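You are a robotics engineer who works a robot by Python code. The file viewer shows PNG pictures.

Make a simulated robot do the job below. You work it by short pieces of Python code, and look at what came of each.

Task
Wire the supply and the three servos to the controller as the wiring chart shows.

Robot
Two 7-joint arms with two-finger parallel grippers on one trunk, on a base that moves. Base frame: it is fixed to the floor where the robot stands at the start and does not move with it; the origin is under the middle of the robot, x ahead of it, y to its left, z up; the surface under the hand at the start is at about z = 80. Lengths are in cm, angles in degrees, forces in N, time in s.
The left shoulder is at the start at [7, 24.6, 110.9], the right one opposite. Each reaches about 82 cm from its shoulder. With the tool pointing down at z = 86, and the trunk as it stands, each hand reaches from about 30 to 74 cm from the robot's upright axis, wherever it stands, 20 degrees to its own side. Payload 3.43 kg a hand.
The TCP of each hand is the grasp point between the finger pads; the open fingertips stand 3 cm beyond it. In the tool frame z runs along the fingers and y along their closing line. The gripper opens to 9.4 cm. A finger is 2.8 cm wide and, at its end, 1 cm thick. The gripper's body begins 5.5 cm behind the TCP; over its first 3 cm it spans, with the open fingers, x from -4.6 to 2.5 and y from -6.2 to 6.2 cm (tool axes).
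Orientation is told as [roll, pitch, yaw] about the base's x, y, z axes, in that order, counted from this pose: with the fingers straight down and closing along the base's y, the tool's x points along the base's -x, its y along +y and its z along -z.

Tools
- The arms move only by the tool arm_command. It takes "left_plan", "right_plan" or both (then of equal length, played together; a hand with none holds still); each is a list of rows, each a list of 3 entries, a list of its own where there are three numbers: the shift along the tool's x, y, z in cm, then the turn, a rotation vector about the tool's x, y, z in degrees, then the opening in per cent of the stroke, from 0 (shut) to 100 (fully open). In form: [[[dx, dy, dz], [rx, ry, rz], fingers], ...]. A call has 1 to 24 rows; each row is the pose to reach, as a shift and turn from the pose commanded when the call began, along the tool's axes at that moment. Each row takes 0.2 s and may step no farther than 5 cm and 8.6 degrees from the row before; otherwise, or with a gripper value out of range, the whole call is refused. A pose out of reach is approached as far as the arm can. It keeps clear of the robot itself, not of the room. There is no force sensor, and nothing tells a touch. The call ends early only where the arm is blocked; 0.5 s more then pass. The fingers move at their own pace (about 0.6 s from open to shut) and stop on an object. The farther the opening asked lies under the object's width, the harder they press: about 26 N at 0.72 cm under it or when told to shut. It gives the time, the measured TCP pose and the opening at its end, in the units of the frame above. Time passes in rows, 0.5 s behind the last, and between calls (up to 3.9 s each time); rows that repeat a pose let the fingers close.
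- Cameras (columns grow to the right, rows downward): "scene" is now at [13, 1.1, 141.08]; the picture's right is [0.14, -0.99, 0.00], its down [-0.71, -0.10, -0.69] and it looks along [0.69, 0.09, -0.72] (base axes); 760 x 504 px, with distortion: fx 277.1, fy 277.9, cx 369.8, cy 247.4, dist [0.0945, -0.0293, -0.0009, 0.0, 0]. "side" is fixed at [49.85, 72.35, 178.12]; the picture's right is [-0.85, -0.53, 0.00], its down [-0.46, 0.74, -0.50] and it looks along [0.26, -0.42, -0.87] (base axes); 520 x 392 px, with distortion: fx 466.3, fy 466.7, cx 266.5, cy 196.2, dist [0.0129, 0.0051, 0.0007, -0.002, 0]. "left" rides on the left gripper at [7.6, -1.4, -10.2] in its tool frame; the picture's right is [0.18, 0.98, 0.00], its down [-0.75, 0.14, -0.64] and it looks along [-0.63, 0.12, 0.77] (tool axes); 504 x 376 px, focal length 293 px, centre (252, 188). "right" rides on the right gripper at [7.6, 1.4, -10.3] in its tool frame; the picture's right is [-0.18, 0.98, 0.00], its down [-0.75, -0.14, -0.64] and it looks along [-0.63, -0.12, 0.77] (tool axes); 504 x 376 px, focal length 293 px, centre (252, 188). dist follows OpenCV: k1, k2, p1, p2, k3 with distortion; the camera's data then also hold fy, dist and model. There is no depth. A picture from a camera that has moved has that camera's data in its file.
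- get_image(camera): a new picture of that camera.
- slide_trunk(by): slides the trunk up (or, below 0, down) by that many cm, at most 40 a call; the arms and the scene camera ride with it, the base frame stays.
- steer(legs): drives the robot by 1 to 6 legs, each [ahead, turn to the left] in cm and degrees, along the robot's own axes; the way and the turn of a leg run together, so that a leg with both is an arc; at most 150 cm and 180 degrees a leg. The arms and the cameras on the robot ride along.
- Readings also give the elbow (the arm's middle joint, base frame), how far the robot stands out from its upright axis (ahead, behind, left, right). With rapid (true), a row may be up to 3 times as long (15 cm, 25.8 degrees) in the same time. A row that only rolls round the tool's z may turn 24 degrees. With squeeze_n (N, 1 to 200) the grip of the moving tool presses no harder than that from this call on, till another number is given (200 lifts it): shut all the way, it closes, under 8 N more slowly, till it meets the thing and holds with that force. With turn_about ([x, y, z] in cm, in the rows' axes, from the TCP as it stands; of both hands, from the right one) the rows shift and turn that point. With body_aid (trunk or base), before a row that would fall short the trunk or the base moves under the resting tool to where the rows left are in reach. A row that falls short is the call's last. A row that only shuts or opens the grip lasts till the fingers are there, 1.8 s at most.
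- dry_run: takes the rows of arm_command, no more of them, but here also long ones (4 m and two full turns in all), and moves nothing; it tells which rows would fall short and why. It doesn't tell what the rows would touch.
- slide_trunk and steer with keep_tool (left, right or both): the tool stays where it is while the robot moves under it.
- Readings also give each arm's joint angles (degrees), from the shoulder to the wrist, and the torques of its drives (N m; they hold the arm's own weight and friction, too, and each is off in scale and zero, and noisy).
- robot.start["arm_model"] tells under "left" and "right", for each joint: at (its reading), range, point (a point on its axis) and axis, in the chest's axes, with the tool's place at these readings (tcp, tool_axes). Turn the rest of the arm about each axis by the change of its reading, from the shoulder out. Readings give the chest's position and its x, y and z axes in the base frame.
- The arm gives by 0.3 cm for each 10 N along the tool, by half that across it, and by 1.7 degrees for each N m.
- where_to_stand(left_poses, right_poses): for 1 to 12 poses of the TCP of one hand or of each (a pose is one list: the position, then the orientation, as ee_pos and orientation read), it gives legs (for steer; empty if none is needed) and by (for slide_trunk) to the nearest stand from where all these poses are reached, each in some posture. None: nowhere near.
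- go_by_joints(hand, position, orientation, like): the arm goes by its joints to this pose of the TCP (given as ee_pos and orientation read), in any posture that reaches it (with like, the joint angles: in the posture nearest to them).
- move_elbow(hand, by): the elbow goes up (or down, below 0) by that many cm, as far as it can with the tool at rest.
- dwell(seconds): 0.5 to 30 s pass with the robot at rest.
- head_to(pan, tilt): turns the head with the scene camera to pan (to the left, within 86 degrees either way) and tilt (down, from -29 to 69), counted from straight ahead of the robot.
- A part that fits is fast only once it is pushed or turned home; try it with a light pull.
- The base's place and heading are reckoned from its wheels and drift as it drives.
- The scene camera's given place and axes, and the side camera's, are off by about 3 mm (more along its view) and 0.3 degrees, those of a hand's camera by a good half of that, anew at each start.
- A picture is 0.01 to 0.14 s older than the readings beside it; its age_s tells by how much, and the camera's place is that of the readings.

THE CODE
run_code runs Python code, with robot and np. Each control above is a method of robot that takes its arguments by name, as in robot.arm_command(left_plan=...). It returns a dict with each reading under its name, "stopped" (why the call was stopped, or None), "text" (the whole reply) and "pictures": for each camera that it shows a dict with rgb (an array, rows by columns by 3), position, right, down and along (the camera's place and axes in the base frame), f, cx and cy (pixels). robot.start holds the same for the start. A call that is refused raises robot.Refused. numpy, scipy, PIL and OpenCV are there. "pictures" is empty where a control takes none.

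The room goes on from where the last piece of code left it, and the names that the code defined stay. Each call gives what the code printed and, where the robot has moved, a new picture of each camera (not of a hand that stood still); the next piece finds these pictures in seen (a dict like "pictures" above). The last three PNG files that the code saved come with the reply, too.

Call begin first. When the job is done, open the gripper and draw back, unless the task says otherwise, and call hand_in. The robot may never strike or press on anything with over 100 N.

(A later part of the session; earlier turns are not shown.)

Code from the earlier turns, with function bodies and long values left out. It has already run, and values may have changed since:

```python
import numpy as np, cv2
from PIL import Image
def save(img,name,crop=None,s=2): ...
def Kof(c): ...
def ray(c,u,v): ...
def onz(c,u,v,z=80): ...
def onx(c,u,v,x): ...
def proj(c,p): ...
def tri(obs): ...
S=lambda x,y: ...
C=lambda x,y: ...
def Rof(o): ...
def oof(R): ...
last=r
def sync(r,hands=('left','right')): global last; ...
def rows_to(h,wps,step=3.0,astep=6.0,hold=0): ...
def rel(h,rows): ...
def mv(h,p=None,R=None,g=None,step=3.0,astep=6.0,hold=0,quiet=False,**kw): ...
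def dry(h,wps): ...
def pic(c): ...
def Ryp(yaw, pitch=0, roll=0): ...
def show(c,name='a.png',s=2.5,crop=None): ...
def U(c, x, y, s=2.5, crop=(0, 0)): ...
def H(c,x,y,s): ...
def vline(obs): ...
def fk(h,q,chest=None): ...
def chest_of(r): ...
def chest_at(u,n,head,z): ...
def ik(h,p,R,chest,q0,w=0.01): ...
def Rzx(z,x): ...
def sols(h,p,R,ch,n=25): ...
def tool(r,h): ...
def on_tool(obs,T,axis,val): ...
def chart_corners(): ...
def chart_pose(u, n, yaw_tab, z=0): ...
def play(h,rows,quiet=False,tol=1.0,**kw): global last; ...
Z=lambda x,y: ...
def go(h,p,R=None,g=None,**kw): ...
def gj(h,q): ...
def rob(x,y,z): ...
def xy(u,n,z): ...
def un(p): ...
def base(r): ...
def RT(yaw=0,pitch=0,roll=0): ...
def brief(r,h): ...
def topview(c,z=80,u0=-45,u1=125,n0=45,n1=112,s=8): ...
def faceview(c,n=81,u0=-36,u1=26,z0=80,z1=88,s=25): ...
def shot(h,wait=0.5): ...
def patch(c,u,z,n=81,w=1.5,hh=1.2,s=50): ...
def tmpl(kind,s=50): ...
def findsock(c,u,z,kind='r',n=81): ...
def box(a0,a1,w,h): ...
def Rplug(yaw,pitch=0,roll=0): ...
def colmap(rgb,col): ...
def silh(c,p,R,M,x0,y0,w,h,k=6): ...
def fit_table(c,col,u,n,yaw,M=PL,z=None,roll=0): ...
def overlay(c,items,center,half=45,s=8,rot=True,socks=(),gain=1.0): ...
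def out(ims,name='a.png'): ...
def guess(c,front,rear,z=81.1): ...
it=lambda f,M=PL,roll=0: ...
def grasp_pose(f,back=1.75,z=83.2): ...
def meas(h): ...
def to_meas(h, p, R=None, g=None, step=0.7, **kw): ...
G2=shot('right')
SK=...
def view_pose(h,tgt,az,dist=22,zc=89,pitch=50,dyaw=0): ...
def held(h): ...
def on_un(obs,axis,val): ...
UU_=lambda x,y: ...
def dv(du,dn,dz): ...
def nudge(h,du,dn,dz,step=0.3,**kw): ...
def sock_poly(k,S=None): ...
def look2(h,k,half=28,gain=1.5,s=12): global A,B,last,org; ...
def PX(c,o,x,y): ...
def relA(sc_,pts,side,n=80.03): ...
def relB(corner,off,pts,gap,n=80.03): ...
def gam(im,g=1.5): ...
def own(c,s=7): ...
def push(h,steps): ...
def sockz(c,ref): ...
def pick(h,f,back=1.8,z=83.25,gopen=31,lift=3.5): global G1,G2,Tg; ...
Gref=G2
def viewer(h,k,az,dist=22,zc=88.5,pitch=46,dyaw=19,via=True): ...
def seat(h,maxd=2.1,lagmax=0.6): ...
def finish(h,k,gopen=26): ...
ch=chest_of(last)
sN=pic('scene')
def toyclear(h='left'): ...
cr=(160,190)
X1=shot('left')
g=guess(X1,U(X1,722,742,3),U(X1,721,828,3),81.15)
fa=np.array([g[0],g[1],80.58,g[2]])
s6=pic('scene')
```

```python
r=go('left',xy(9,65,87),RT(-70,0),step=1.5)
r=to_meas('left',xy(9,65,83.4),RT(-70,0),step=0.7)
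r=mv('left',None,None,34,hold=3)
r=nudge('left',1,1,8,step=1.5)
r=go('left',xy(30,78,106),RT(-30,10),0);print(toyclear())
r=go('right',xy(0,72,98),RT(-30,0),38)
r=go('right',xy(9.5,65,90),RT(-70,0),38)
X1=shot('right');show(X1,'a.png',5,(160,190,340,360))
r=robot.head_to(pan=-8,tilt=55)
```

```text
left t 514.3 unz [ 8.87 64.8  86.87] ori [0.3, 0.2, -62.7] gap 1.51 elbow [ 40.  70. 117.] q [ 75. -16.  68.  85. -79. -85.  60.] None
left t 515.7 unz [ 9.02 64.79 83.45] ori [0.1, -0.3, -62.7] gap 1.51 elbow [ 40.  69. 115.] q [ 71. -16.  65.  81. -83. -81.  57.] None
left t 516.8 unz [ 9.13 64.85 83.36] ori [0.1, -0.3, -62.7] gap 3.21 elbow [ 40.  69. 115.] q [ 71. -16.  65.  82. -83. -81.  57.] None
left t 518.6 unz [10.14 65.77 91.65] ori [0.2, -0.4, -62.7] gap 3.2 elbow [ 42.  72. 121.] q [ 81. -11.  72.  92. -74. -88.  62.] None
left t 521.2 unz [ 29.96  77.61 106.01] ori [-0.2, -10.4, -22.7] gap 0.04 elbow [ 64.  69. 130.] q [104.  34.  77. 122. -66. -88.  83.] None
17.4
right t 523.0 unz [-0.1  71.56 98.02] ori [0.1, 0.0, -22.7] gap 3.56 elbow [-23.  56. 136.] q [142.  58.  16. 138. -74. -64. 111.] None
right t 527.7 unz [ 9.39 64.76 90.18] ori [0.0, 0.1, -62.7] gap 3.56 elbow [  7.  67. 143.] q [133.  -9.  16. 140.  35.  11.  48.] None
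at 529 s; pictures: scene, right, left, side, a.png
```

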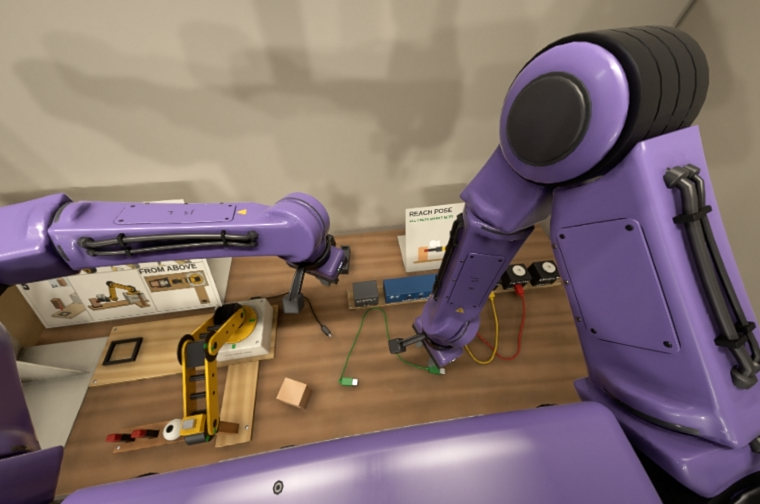

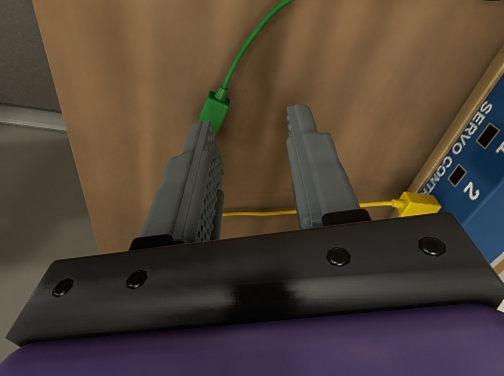

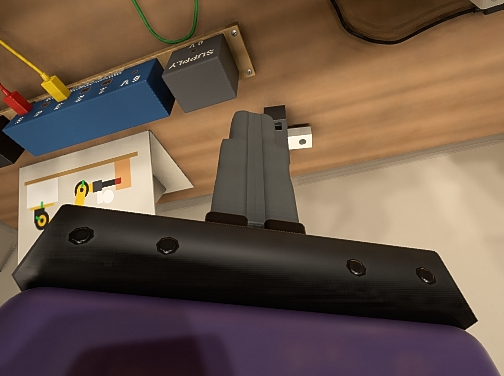

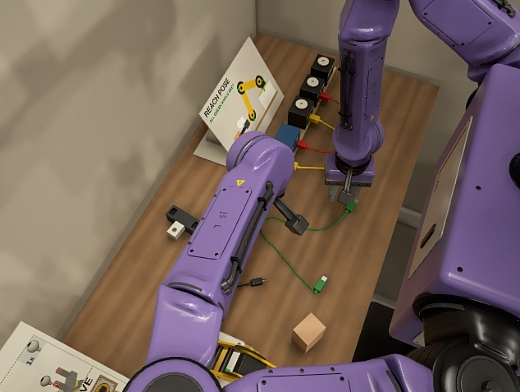

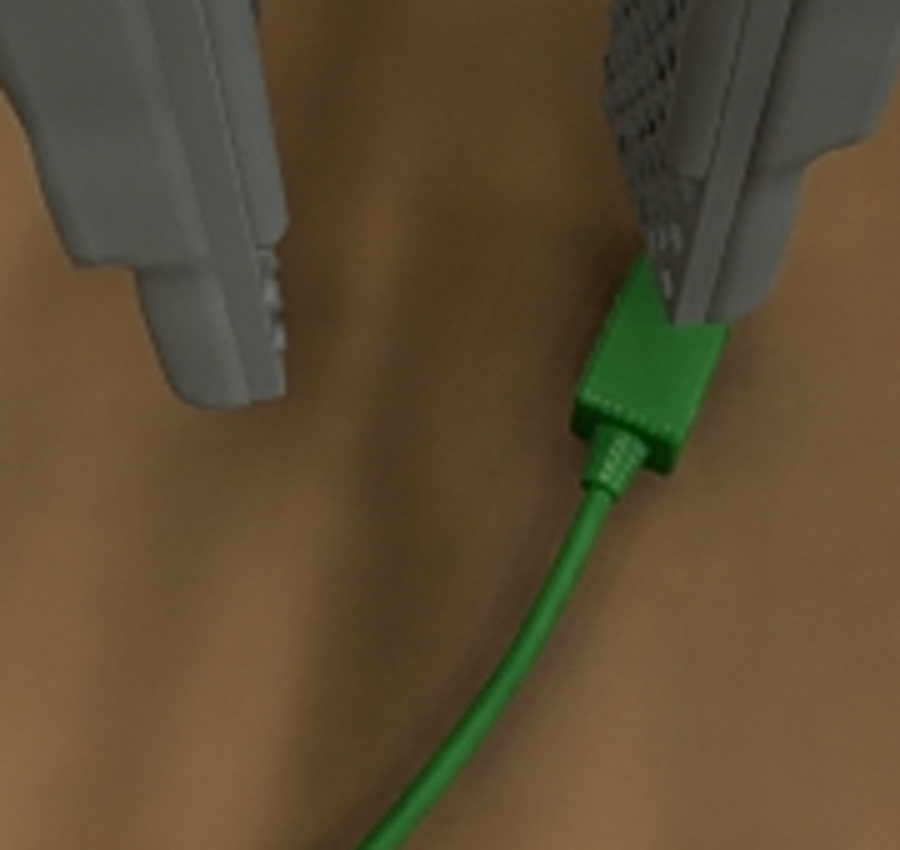

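```python
r=nudge('right',0,0,8,step=2)
r=robot.steer(legs=[[-11,0]],keep_tool='both');sync(r);print(base(r),r['stopped']);brief(r,'right');brief(r,'left')
sN=pic('scene');Image.fromarray(topview(sN,u0=-35,u1=55,n0=50,n1=100,s=14)).save('b.png')
ch=chest_of(last)
for (u,n,z,yaw) in [(9.5,62.5,83.2,-105),(-28.6,77,86,0)]:
    print(u,n,z)
    S_=sols('right',xy(u,n,z),RT(yaw,0),ch,40)
    S_.sort(key=lambda s:(s[1][5]>0,-un(s[2])[0]))
    for m,q,e in S_[::2]: print('  ',round(m),q.round(0),un(e).round(0))
```

```text
STOPPED/SHORT 4.0322750998091905 0.14142134726243094 t: 530.5
left_ee_pos: [71.98, 38.46, 106.03]
left_orientation: [0.2, -10.3, -22.6]
left_finger_gap: 0.04
left_joint angles: [103.3, 34.2, 76.6, 122.0, -66.9, -87.7, 83.3]
left_joint torques: [10.65, 0.97, 6.72, -0.73, -0.15, 0.08, -0.01]
left_elbow: [59.5, 71.49, 130.62]
right_ee_pos: [62.08, 16.58, 93.97]
right_orientation: [0.0, 0.1, -62.7]
right_finger_gap: 3.56
right_joint angles: [143.8, -11.7, 18.0, 143.8, 40.1, 2.5, 50.3]
right_joint torques: [9.81, 3.24, -1.02, -1.17, -0.04, 0.01, 0.25]
right_elbow: [60.52, 14.61, 146.41]
right hand out of reach, approached as far as the arm can: row 3 (row 3: joint 4 at its end (1 is at the shoulder); short by 2.0 cm and 0.0 degrees)
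right joints allow a turn about the tool's z of: [280.0, -180.0]
trunk travel left (down, up): [-83.4, 0.6]
robot x, y, heading: [32.66, 28.83, 7.9]
stands out: [44.1, 27.2, 45.2, 31.1]
chest position: [32.67, 29.03, 125.41]
chest axes: [[0.9911, 0.1335, -0.0002], [-0.1335, 0.9911, 0.0], [0.0001, 0.0, 1.0]]
head pan, tilt: [-8.1, 55.1]
Traceback (most recent call last):
  File "code102", line 2, in <module>
    r=nudge('right',0,0,8,step=2)
  File "code49", line 3, in nudge
    def nudge(h,du,dn,dz,step=0.3,**kw): return mv(h,CMD[h][0]+dv(du,dn,dz),step=step,**kw)
                                                ~~^^^^^^^^^^^^^^^^^^^^^^^^^^^^^^^^^^^^^^^^^
  File "code4", line 42, in mv
    return play(h,rows_to(h,[(p,R,g)],step,astep,hold),quiet,**kw)
  File "code25", line 10, in play
    print('STOPPED/SHORT',err,aerr,r['text']); sync(r,[h]); CMD[h][2]=ch[-1][2]; raise RuntimeError('stopped')
                                                                                 ^^^^^^^^^^^^^^^^^^^^^^^^^^^^^
RuntimeError: stopped
at 531 s; pictures: scene, right, side
```

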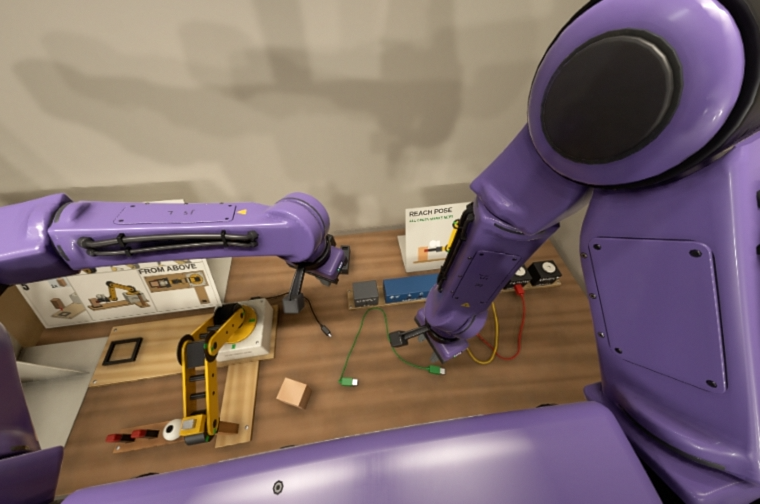

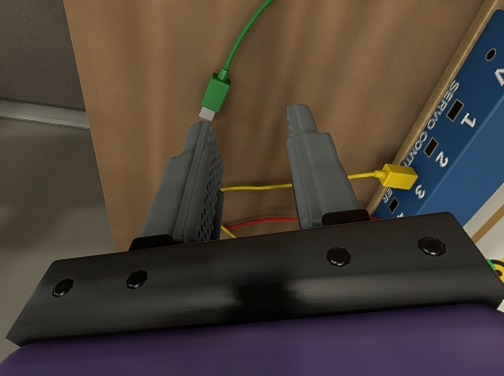

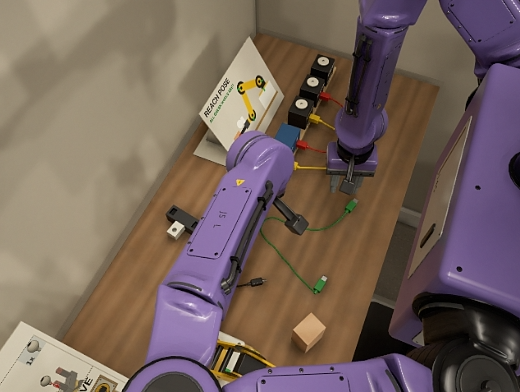

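```python
r=robot.steer(legs=[[-11,0]],keep_tool='both');sync(r);print(base(r),r['stopped']);brief(r,'right');brief(r,'left')
sN=pic('scene');Image.fromarray(topview(sN,u0=-35,u1=55,n0=50,n1=100,s=14)).save('b.png')
ch=chest_of(last)
for (u,n,z,yaw) in [(9.5,62.5,83.2,-105),(-28.6,77,86,0)]:
    print(u,n,z)
    S_=sols('right',xy(u,n,z),RT(yaw,0),ch,40)
    S_.sort(key=lambda s:(s[1][5]>0,-un(s[2])[0]))
    for m,q,e in S_[::2]: print('  ',round(m),q.round(0),un(e).round(0))
```

```text
[25.23 33.76  0.3 ] None
right t 532.1 unz [ 9.54 65.   93.93] ori [0.0, 0.1, -62.7] gap 3.56 elbow [  9.  60. 146.] q [143. -15.  15. 138.  42.  -5.  52.] None
left t 532.1 unz [ 30.06  77.59 105.84] ori [0.2, -10.3, -22.6] gap 0.04 elbow [ 64.  67. 130.] q [101.  33.  78. 115. -67. -88.  78.] None
9.5 62.5 83.2
   0 [ 117.  -16.   11.  128. -164.  -15.  -64.] [  9.  67. 135.]
   11 [ 116.  -12.   12.  128. -153.  -16.  -77.] [  8.  68. 135.]
   12 [ 116.  -11.   12.  128. -150.  -17.  -81.] [  7.  68. 135.]
   16 [ 103.   25.   27.  128. -112.  -46. -130.] [-10.  68. 129.]
   16 [  71.   52.   61.  128. -108.  -78. -144.] [-20.  60. 118.]
   16 [  29.   55.  103.  128. -110.  -97. -152.] [-21.  51. 110.]
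   9 [116. -14.  11. 128.  15.  16. 100.] [  8.  68. 135.]
   16 [114.  -4.  14. 128.  35.  21.  71.] [  4.  69. 135.]
   16 [114.  -2.  15. 128.  37.  22.  67.] [  3.  69. 135.]
   16 [109.  12.  21. 128.  45.  34.  41.] [ -4.  69. 132.]
   16 [ 89.  42.  42. 128.  37.  64.   7.] [-17.  64. 123.]
   16 [ 85.  45.  46. 128.  35.  68.   3.] [-18.  63. 122.]
   16 [ 82.  47.  50. 128.  33.  70.   0.] [-19.  62. 121.]
   16 [ 66.  53.  65. 128.  26.  80. -11.] [-21.  59. 117.]
   16 [ 63.  54.  69. 128.  25.  82. -13.] [-21.  58. 116.]
-28.6 77 86
   22 [ 87.  -1. -58.  83. 108. -68. -63.] [ -1.  70. 123.]
   32 [100.   9. -43.  83.  82. -51. -65.] [ -6.  69. 128.]
   3 [  15.   16. -144.   83. -129. -131.   11.] [ -8.  51. 100.]
   0 [  13.   18. -147.   83. -125. -131.   13.] [-10.  50. 100.]
   54 [114.  31. -22.  83.  26. -33. -43.] [-15.  65. 133.]
   51 [119.  45.  -9.  83. -15. -34. -15.] [-20.  60. 133.]
   50 [120.  50.  -6.  83. -25. -36.  -8.] [-21.  59. 132.]
   50 [120.  59.   4.  83. -43. -43.   5.] [-24.  56. 131.]
   61 [ 94.  78.  50.  83. -67. -64.  20.] [-27.  50. 124.]
   21 [  86.   -2.  -59.   83. -109.   69.   79.] [ -1.  70. 122.]
   30 [  97.    7.  -46.   83. -121.   55.   85.] [ -4.  70. 127.]
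   0 [117.  39. -14.  83. 164.  33. 137.] [-18.  62. 133.]
   19 [119.  47.  -8.  83. 145.  35. 149.] [-20.  60. 133.]
   14 [120.  54.  -2.  83. 127.  39. 158.] [-22.  58. 132.]
   6 [110.  73.  28.  83.  89.  57. 166.] [-26.  51. 126.]
   10 [ 35.  80. 119.  83.  63.  75. 162.] [-27.  47. 120.]
at 532 s; pictures: scene, side, b.png
```

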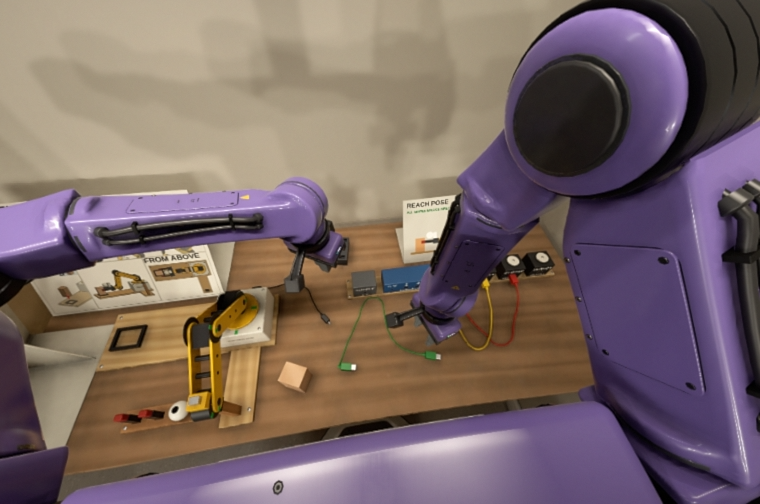

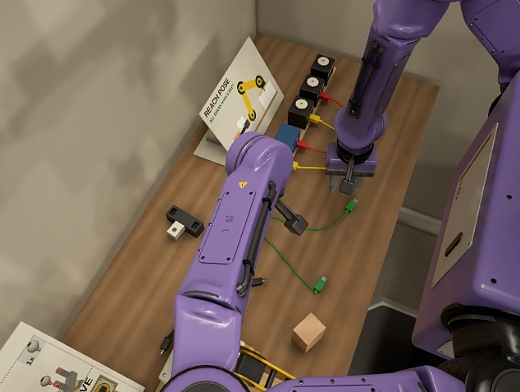

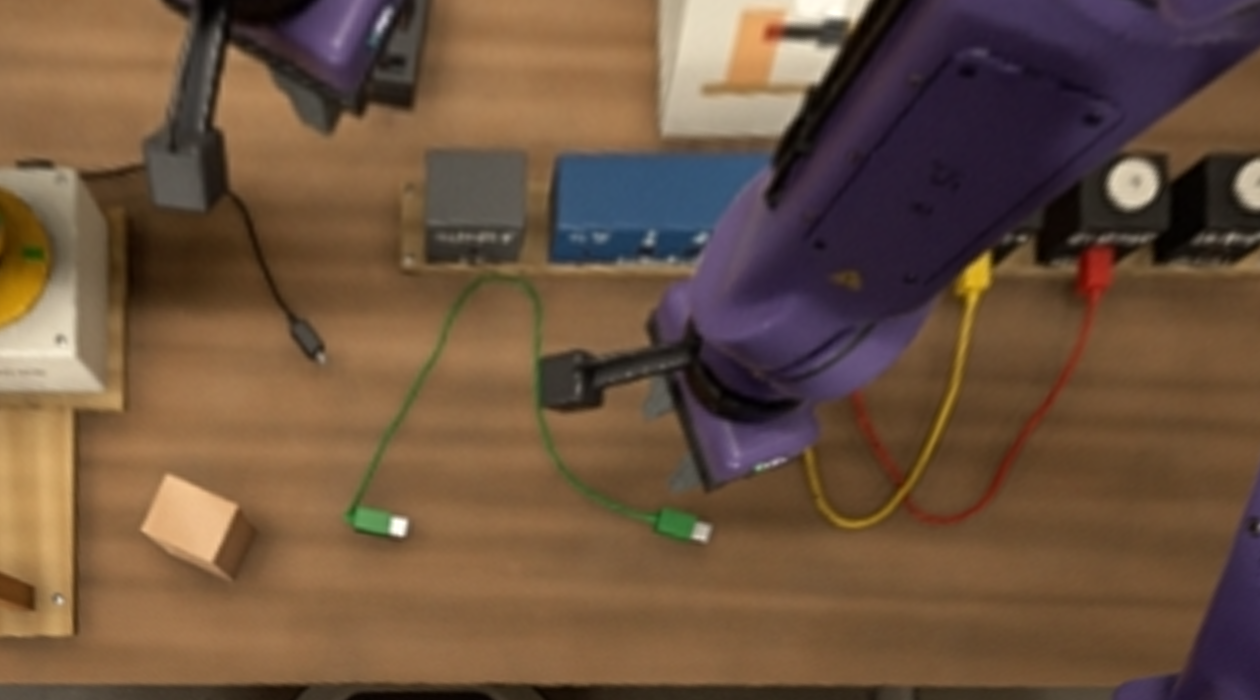

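```python
r=robot.steer(legs=[[-7,0]]);sync(r);print(base(r),r['stopped'],toyclear());brief(r,'right');brief(r,'left')
wps=[(xy(7.5,62.5,90),RT(-103,0),None),(xy(7.5,62.5,83.2),None,None),(xy(7.5,62.5,90),None,None),(xy(-8,68,92),RT(-70,0),None),(xy(-22,70,91),RT(-30,0),None),(xy(-28.6,74,87),RT(0,0),None),(xy(-28.6,79,86),None,None)]
print(dry('right',wps)['text'])
```

```text
[25.27 27.28  0.4 ] None 16.7
right t 533.8 unz [ 9.4  58.15 93.97] ori [-0.1, 0.1, -62.8] gap 3.56 elbow [  9.  53. 146.] q [143. -15.  15. 138.  42.  -5.  52.] None
left t 533.8 unz [ 29.77  70.83 105.82] ori [-0.1, -10.2, -22.8] gap 0.04 elbow [ 64.  59. 130.] q [101.  33.  78. 115. -67. -88.  78.] None
every row is in reach
at 534 s; pictures: scene, right, left, side
```

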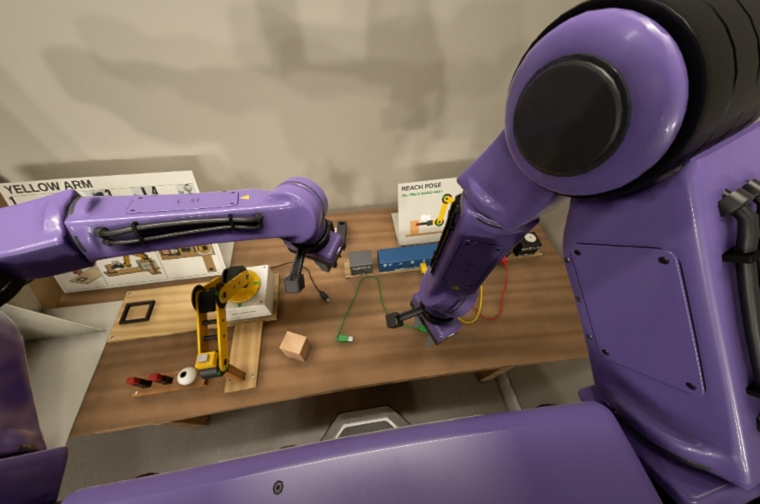

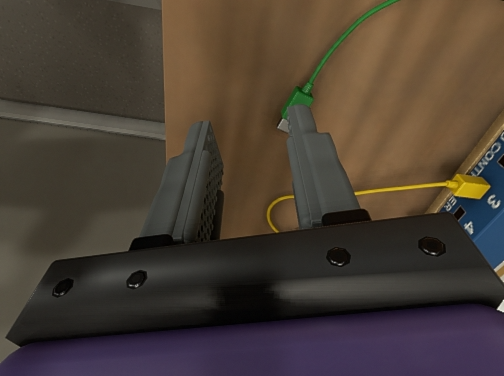

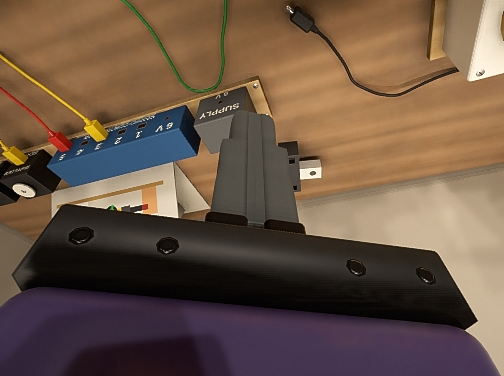

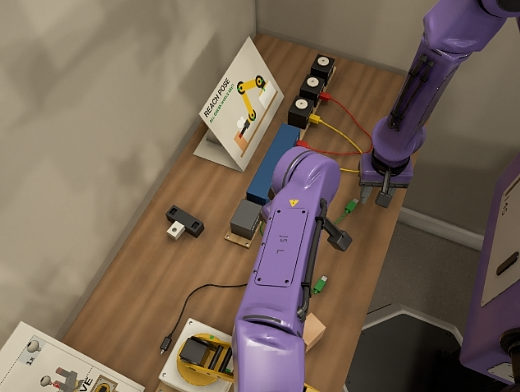

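```python
r=go('right',xy(7.3,62.3,90),RT(-103,0),38,step=2,astep=5)
X1=shot('right');show(X1,'a.png',5,(160,190,340,360))
```

```text
right t 535.9 unz [ 7.41 62.18 90.01] ori [0.1, 0.2, -95.6] gap 3.56 elbow [  8.  57. 142.] q [132. -14.   7. 128.  55.  -5.  66.] None
at 536 s; pictures: scene, right, side, a.png
```

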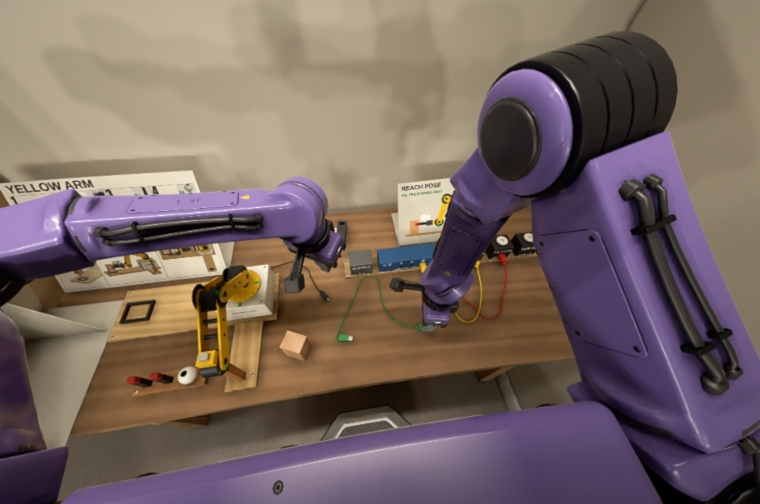

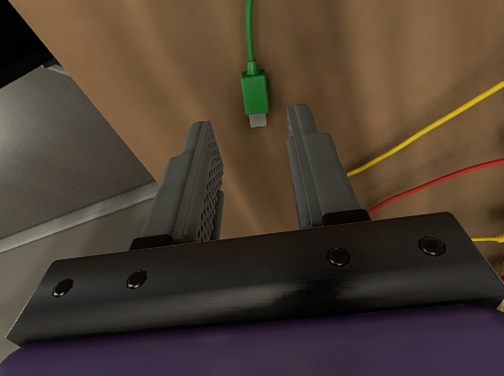

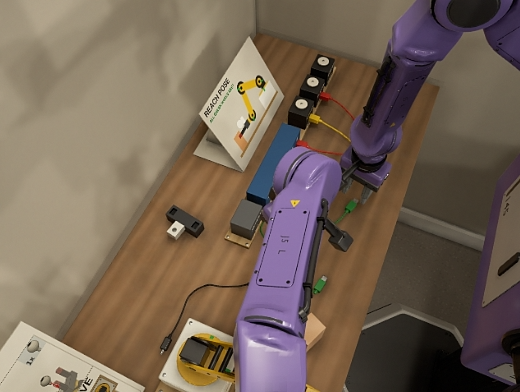

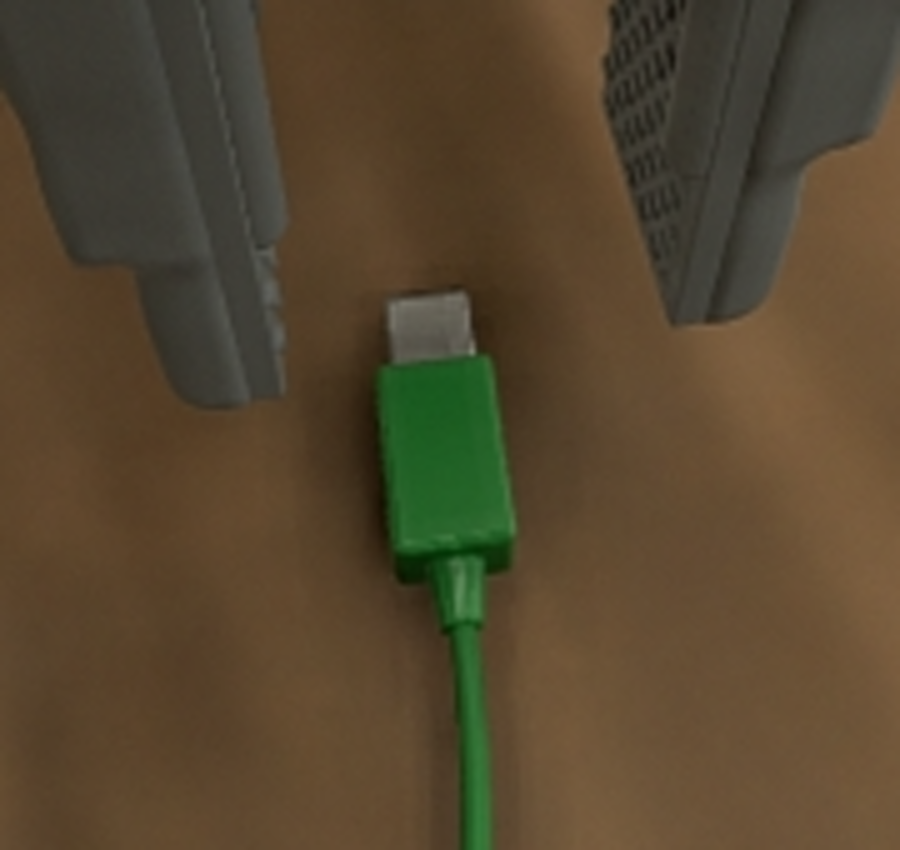

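```python
cr=(160,190)
g=guess(X1,U(X1,436,363,5,cr),U(X1,455,545,5,cr),81.15);print(g)
fa=np.array([g[0],g[1],80.58,g[2]])
pick('right',fa,back=1.8,gopen=32,lift=7)
out([own(Gref),own(G2)])
r=go('right',xy(-8,67,94),RT(-80,0),step=2,astep=5)
r=go('right',xy(-22,69,92),RT(-40,0),step=2,astep=5)
r=go('right',xy(-28.6,73,87),RT(0,0),step=2,astep=5);print(r['stands out'])
V=shot('right');print(findsock(V,-28.64,83.5,'r',80.1)[1:])
```

```text
(np.float64(6.1383821359577935), np.float64(61.76555662733604), np.float64(-107.46230676495831))
right t 537.5 unz [ 7.92 62.15 85.8 ] ori [0.0, 0.3, -99.8] gap 3.02 elbow [  7.  60. 138.] q [122. -10.   8. 122.  54.   1.  65.] None
right t 538.7 unz [ 7.91 62.32 83.91] ori [0.0, -0.3, -100.3] gap 3.02 elbow [  7.  61. 136.] q [118. -10.   7. 119.  54.   3.  65.] None
right t 539.4 unz [ 7.75 62.33 83.26] ori [0.0, -0.3, -100.3] gap 3.02 elbow [  6.  61. 136.] q [117.  -9.   8. 118.  53.   4.  64.] None
right t 540.5 unz [ 7.75 62.35 83.24] ori [0.0, -0.3, -100.3] gap 1.49 elbow [  6.  61. 136.] q [117.  -9.   7. 118.  53.   4.  64.] None
right t 542.4 unz [ 7.8  62.1  90.17] ori [0.0, -0.4, -100.4] gap 1.49 elbow [ 10.  56. 142.] q [133. -17.   7. 127.  59.  -8.  71.] None
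plug in tool [-1.7  -0.06  2.67]
right t 545.2 unz [-8.08 66.97 94.04] ori [0.3, -0.1, -72.6] gap 1.49 elbow [ -1.  57. 144.] q [135.   2. -15. 121.  37. -20.  43.] None
right t 547.6 unz [-22.08  69.02  91.97] ori [-0.1, 0.1, -32.7] gap 1.49 elbow [-12.  56. 140.] q [130.  24. -23. 102.  14. -28.   8.] None
right t 549.7 unz [-28.52  72.91  86.88] ori [-0.1, -0.2, 7.5] gap 1.49 elbow [-17.  56. 132.] q [115.  39. -11.  78.  -0. -38. -21.] None
[51.3, 27.2, 44.6, 59.8]
(0.2590421140193939, (np.float64(-28.6), np.float64(83.66)))
at 550 s; pictures: scene, right, side, a.png
```

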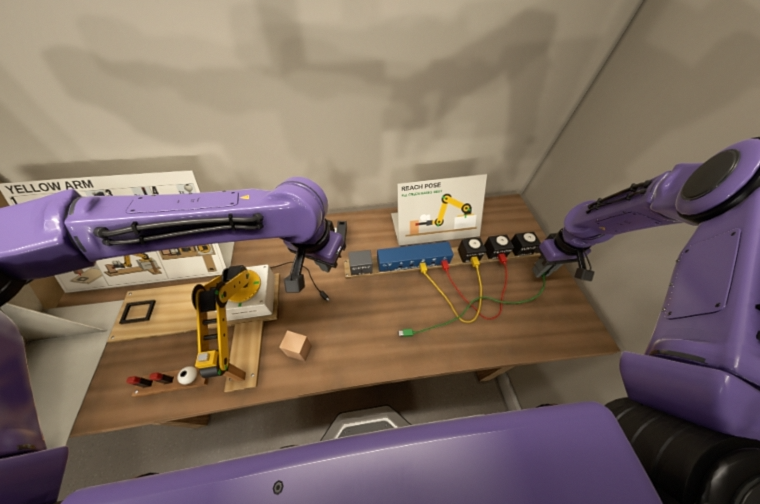

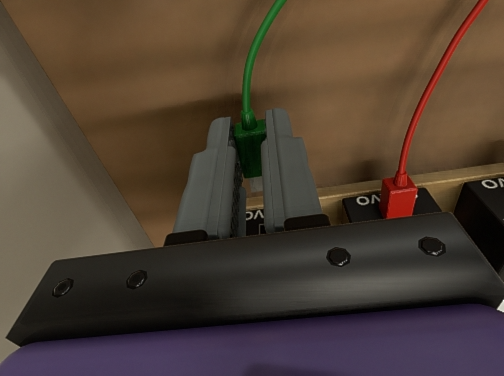

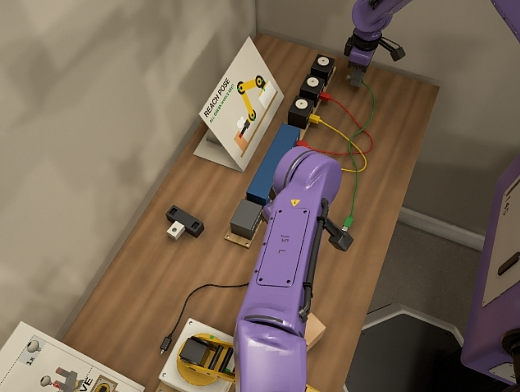

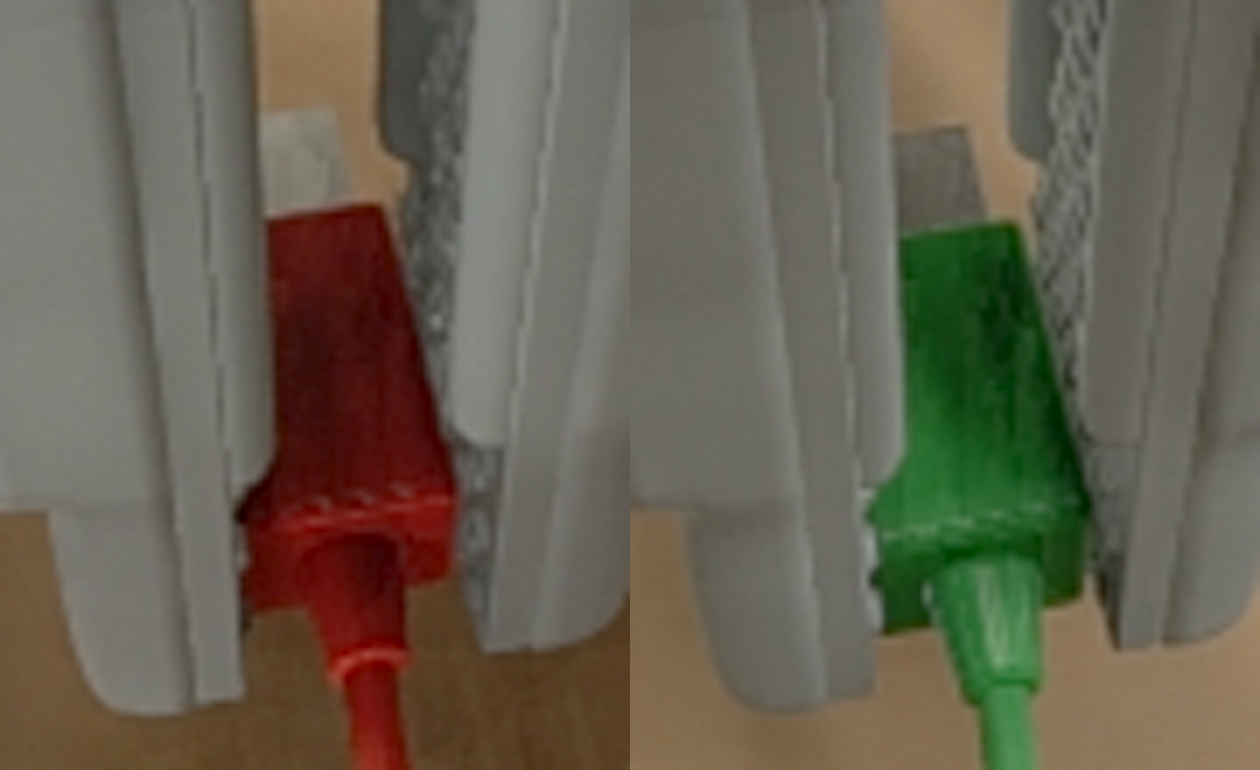

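```python
last=robot.dwell(seconds=0.5)
brief(last,'left');brief(last,'right');print(base(last))
S=pic('scene');D=pic('side');Rr=pic('right');L=pic('left')
save(S['rgb'],'a.png',None,2)
show(Rr,'b.png',2)
save(D['rgb'],'c.png',None,2)
```

```text
left t 550.7 unz [ 29.77  70.8  105.96] ori [0.1, -10.3, -22.8] gap 0.04 elbow [ 64.  59. 130.] q [101.  33.  78. 115. -67. -88.  78.] None
right t 550.7 unz [-28.52  72.89  86.89] ori [-0.1, -0.2, 7.5] gap 1.49 elbow [-18.  56. 133.] q [115.  39. -11.  78.  -0. -38. -21.] None
[25.27 27.28  0.4 ]
at 551 s; pictures: scene, side, a.png, b.png, c.png
```

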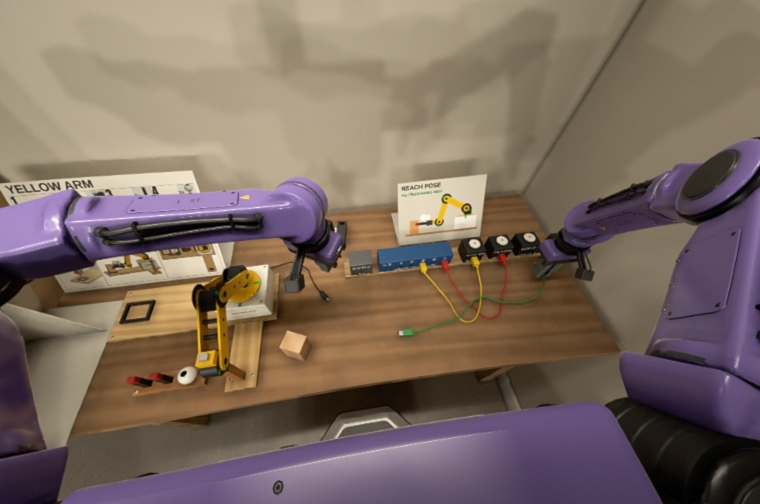

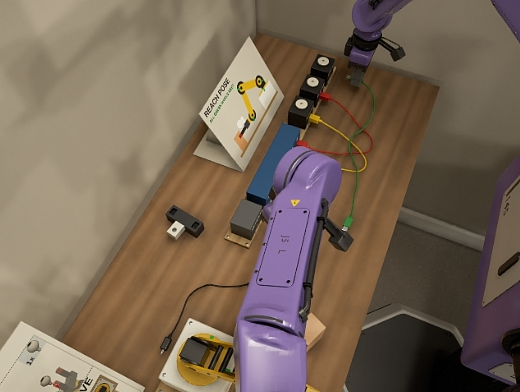

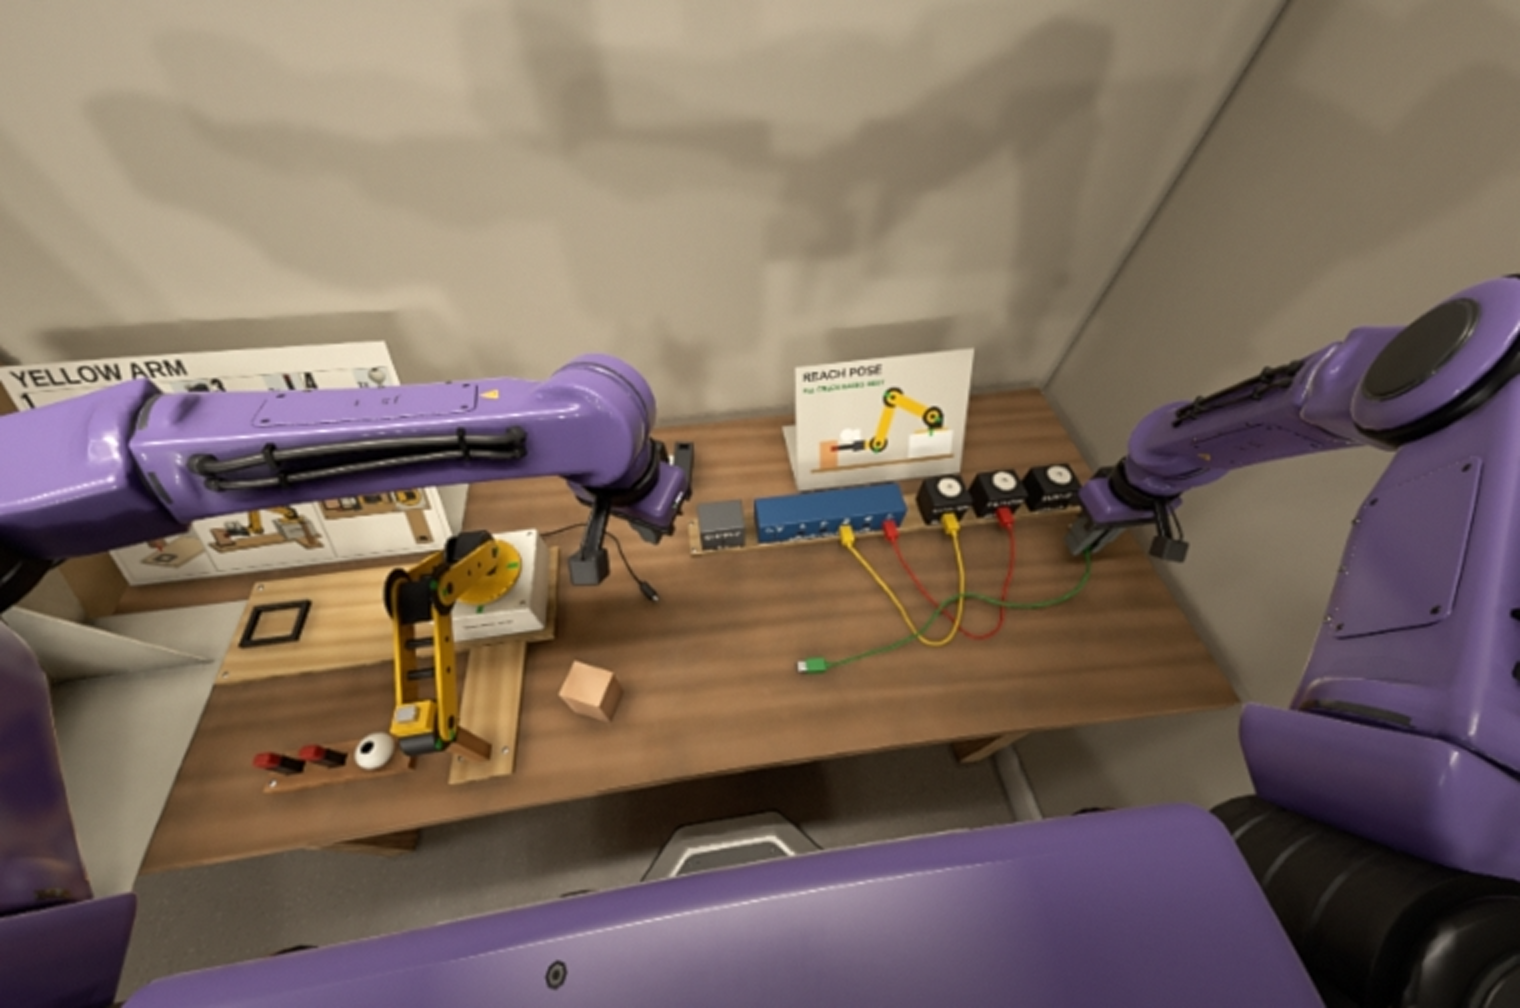

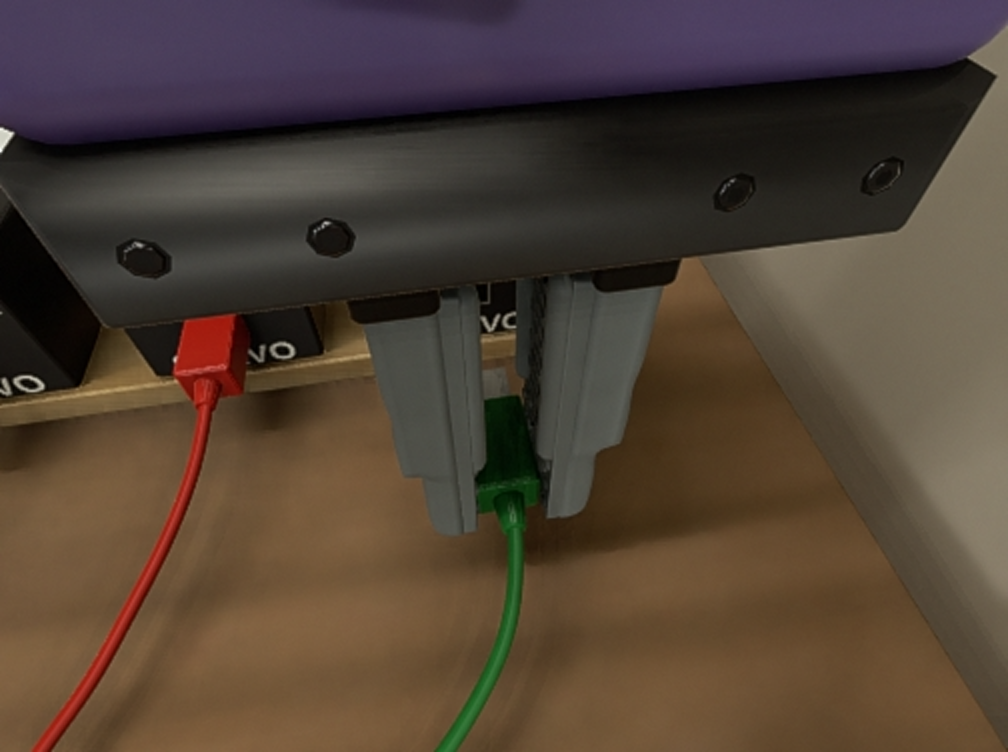

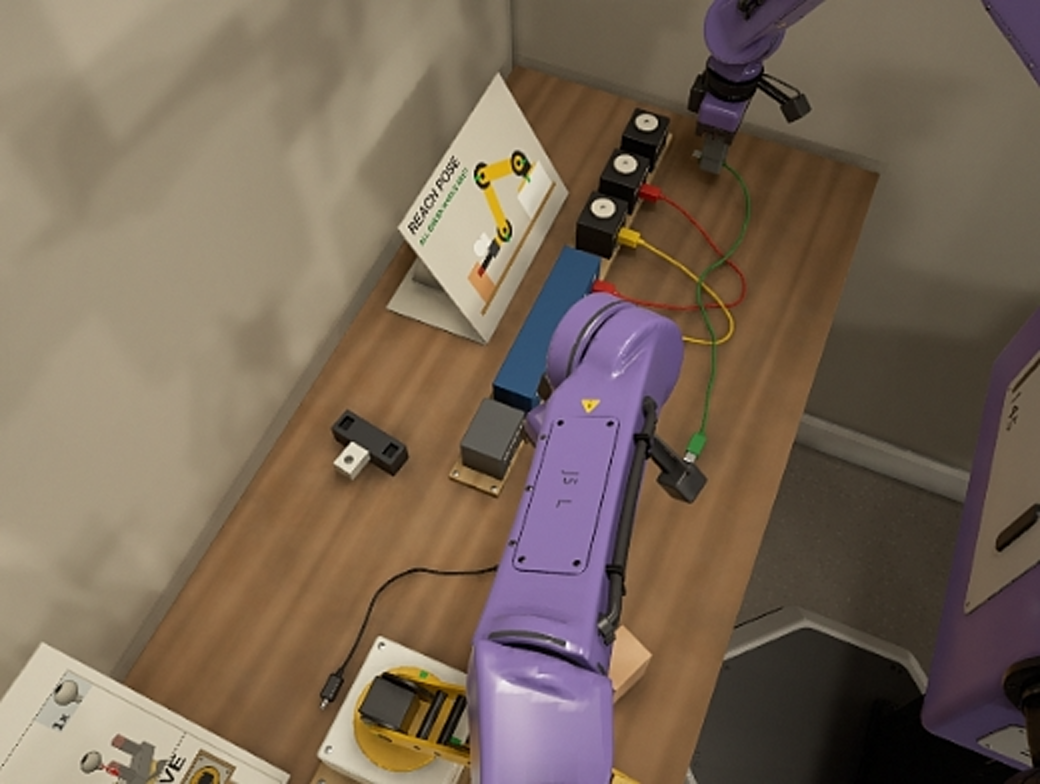

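```python
for az,dist,zc,pitch in[(-66,24,88.5,46),(-66,27,88.5,46),(-66,30,88.5,46),(-62,26,89,50),(-62,28,89,50),(-66,28,90,50),(-60,25,90,50)]:
    p,R=view_pose('left',[SK['WR'][0],79],az,dist,zc,pitch,-19)
    rows=rows_to('left',[(p+dv(4,-2,7),R,0),(p,R,0)],8,16)
    d=robot.dry_run(left_plan=rel('left',rows))
    print(az,dist,zc,pitch,un(p),d['text'][:300])
```

```text
-66 24 88.5 46 [-19.16  71.73  86.88] left hand would fall short: row 5, 6, 7, 8 (row 5: the arm would meet the robot's body; short by 0.7 cm and 1.0 degrees; no clear posture reaches the last pose from here; with body_aid the robot looks for a place from which the rows are in reach)
-66 27 88.5 46 [-16.42  70.51  86.88] left hand would fall short: row 6, 7, 8 (row 6: joint 2 at its end (1 is at the shoulder); short by 4.9 cm and 7.0 degrees; no clear posture reaches the last pose from here; with body_aid the robot looks for a place from which the rows are in reach)
-66 30 88.5 46 [-13.68  69.29  86.88] left hand would fall short: row 6, 7, 8 (row 6: the arm would meet the robot's body; short by 1.6 cm and 2.0 degrees; no clear posture reaches the last pose from here; with body_aid the robot looks for a place from which the rows are in reach)
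-62 26 89 50 [-18.01  70.16  88.27] left hand would fall short: row 6, 7, 8 (row 6: the arm would meet the robot's body; short by 5.5 cm and 7.0 degrees; no clear posture reaches the last pose from here; with body_aid the robot looks for a place from which the rows are in reach)
-62 28 89 50 [-16.24  69.22  88.27] left hand would fall short: row 6, 7, 8 (row 6: the arm would meet the robot's body; short by 3.2 cm and 5.0 degrees; no clear posture reaches the last pose from here; with body_aid the robot looks for a place from which the rows are in reach)
-66 28 90 50 [-15.59  70.11  89.27] left hand would fall short: row 6, 7, 8 (row 6: the arm would meet the robot's body; short by 2.6 cm and 4.0 degrees; no clear posture reaches the last pose from here; with body_aid the robot looks for a place from which the rows are in reach)
-60 25 90 50 [-19.19  70.3   89.27] left hand would fall short: row 6, 7, 8 (row 6: the arm would meet the robot's body; short by 6.7 cm and 9.0 degrees; no clear posture reaches the last pose from here; with body_aid the robot looks for a place from which the rows are in reach)
at 551 s; pictures: scene, side
```

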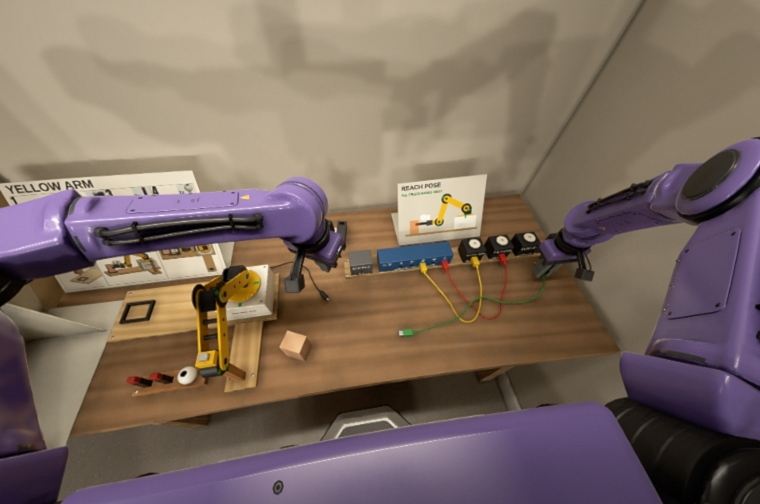

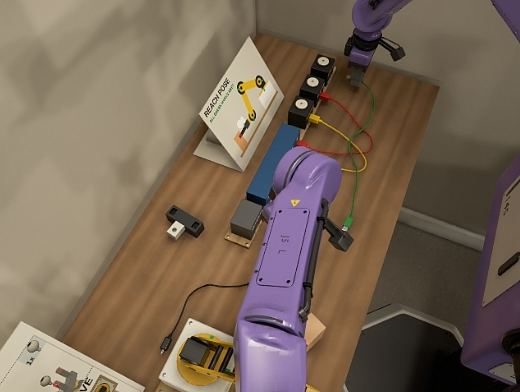

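```python
print(last['text'][:1500])
for az,dist,zc,pitch,dy in[(-66,32,88.5,46,-19),(-70,28,88.5,46,-19),(-70,30,88.5,46,-19),(-72,26,88.5,46,-19),(-70,28,88.5,50,-25),(-66,30,89,55,-19),(-66,28,89,55,-19),(-70,26,89,55,-19),(-66,28,89,46,-30)]:
    p,R=view_pose('left',[SK['WR'][0],79],az,dist,zc,pitch,dy)
    rows=rows_to('left',[(p+dv(4,0,7),R,0),(p,R,0)],8,16)
    d=robot.dry_run(left_plan=rel('left',rows))
    print(az,dist,zc,pitch,dy,un(p),d['text'][:160])
```

```text
t: 550.7
left_ee_pos: [65.31, 37.53, 105.96]
left_orientation: [0.1, -10.3, -22.8]
left_finger_gap: 0.04
left_joint angles: [101.2, 33.0, 77.5, 115.3, -66.6, -88.0, 78.0]
left_joint torques: [11.44, 0.03, 7.05, -0.71, -0.14, 0.05, -0.01]
left_elbow: [49.6, 69.84, 130.08]
right_ee_pos: [74.89, -20.0, 86.89]
right_orientation: [-0.1, -0.2, 7.5]
right_finger_gap: 1.49
right_joint angles: [115.4, 38.6, -10.8, 77.6, -0.5, -37.5, -21.3]
right_joint torques: [15.03, -4.16, 0.06, -4.92, -0.17, 0.04, 0.29]
right_elbow: [56.37, -11.45, 132.84]
trunk travel left (down, up): [-83.6, 0.4]
robot x, y, heading: [22.73, 27.47, 7.8]
stands out: [51.2, 27.2, 44.6, 59.8]
chest position: [22.52, 27.61, 125.64]
chest axes: [[0.9913, 0.1318, -0.0002], [-0.1318, 0.9913, 0.0002], [0.0002, -0.0002, 1.0]]
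head pan, tilt: [-8.1, 55.1]
-66 32 88.5 46 -19 [-11.85  68.48  86.88] left hand would fall short: row 6, 7 (row 6: the arm would meet the robot's body; short by 4.0 cm and 0.0 degrees; no clear posture reaches the last pose from h
-70 28 88.5 46 -19 [-14.92  71.04  86.88] left hand would fall short: row 6, 7, 8 (row 6: the arm would meet the robot's body; short by 4.4 cm and 7.0 degrees; no clear posture reaches the last pose fro
-70 30 88.5 46 -19 [-13.04  70.36  86.88] left hand would fall short: row 6, 7, 8 (row 6: the arm can't take that pose from this posture; short by 2.3 cm and 4.0 degrees; no clear posture reaches the la
-72 26 88.5 46 -19 [-16.55  72.15  86.88] left hand would fall short: row 6, 7, 8 (row 6: the arm would meet the robot's body; short by 6.7 cm and 11.0 degrees; no clear posture reaches the last pose fr
-70 28 88.5 50 -25 [-15.1   69.71  87.77] left hand would fall short: row 6, 7, 8 (row 6: the arm would meet the robot's body; short by 3.9 cm and 7.0 degrees; no clear posture reaches the last pose fro
-66 30 89 55 -19 [-13.78  69.3   89.38] left hand would fall short: row 6, 7, 8 (row 6: the arm would meet the robot's body; short by 0.3 cm and 1.0 degrees; no clear posture reaches the last pose fro
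-66 28 89 55 -19 [-15.6   70.11  89.38] left hand would fall short: row 6, 7, 8 (row 6: the arm can't take that pose from this posture; short by 2.4 cm and 4.0 degrees; no clear posture reaches the la
-70 26 89 55 -19 [-16.9   71.73  89.38] left hand would fall short: row 6, 7, 8 (row 6: the arm would meet the robot's body; short by 4.7 cm and 8.0 degrees; no clear posture reaches the last pose fro
-66 28 89 46 -30 [-15.75  67.68  87.38] left hand would fall short: row 6, 7, 8 (row 6: the arm would meet the robot's body; short by 4.6 cm and 8.0 degrees; no clear posture reaches the last pose fro
at 551 s; pictures: scene, side
```

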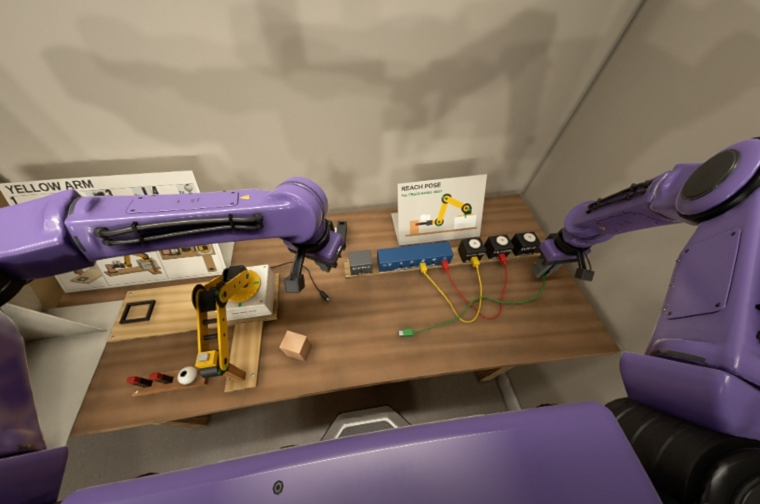

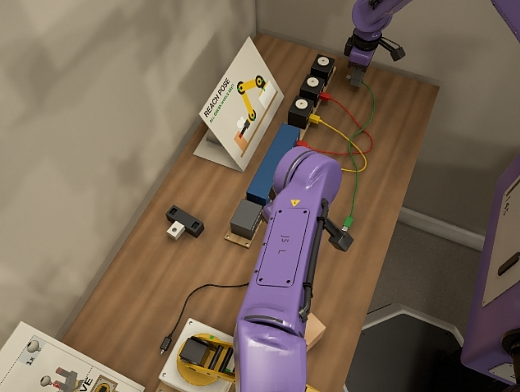

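```python
nudge('right',0,-1.0,0.5,step=0.7)
r=robot.steer(legs=[[0,-20]],keep_tool='right');sync(r);print(r['stopped'],base(r));brief(r,'right');brief(r,'left')
for az,dist,zc,pitch,dy in[(-66,22,88.5,46,-19),(-66,24,88.5,46,-19),(-66,26,88.5,46,-19)]:
    p,R=view_pose('left',[SK['WR'][0],79],az,dist,zc,pitch,dy)
    rows=rows_to('left',[(p+dv(4,-2,7),R,0),(p,R,0)],8,16)
    d=robot.dry_run(left_plan=rel('left',rows))
    print(az,dist,zc,pitch,dy,un(p),d['text'][:160])
```

```text
right t 551.5 unz [-28.58  71.89  87.42] ori [-0.1, -0.1, 7.5] gap 1.49 elbow [-17.  55. 133.] q [118.  39. -13.  81.  -1. -36. -22.] None
None [ 25.53  27.02 -20.2 ]
right t 555.3 unz [-28.73  71.76  87.43] ori [-0.1, -0.1, 7.0] gap 1.48 elbow [-17.  49. 128.] q [101.  15.   4.  56.   4. -52. -13.] None
left t 555.3 unz [ 14.43  69.42 105.96] ori [0.1, -10.2, -43.0] gap 0.04 elbow [ 50.  71. 130.] q [102.  33.  77. 115. -66. -88.  78.] None
-66 22 88.5 46 -19 [-20.99  72.55  86.88] left hand would fall short: row 6, 7 (row 6: the arm would meet the robot's body; short by 1.5 cm and 0.0 degrees; the last pose is in reach with the trunk move
-66 24 88.5 46 -19 [-19.16  71.73  86.88] left hand would fall short: row 6 (row 6: the arm would meet the robot's body; short by 3.4 cm and 0.0 degrees; the last pose is in reach with the trunk moved b
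-66 26 88.5 46 -19 [-17.33  70.92  86.88] left hand would fall short: row 6 (row 6: the arm would meet the robot's body; short by 1.0 cm and 0.0 degrees; the last pose is in reach with the trunk moved b
at 555 s; pictures: scene, right, left, side
```

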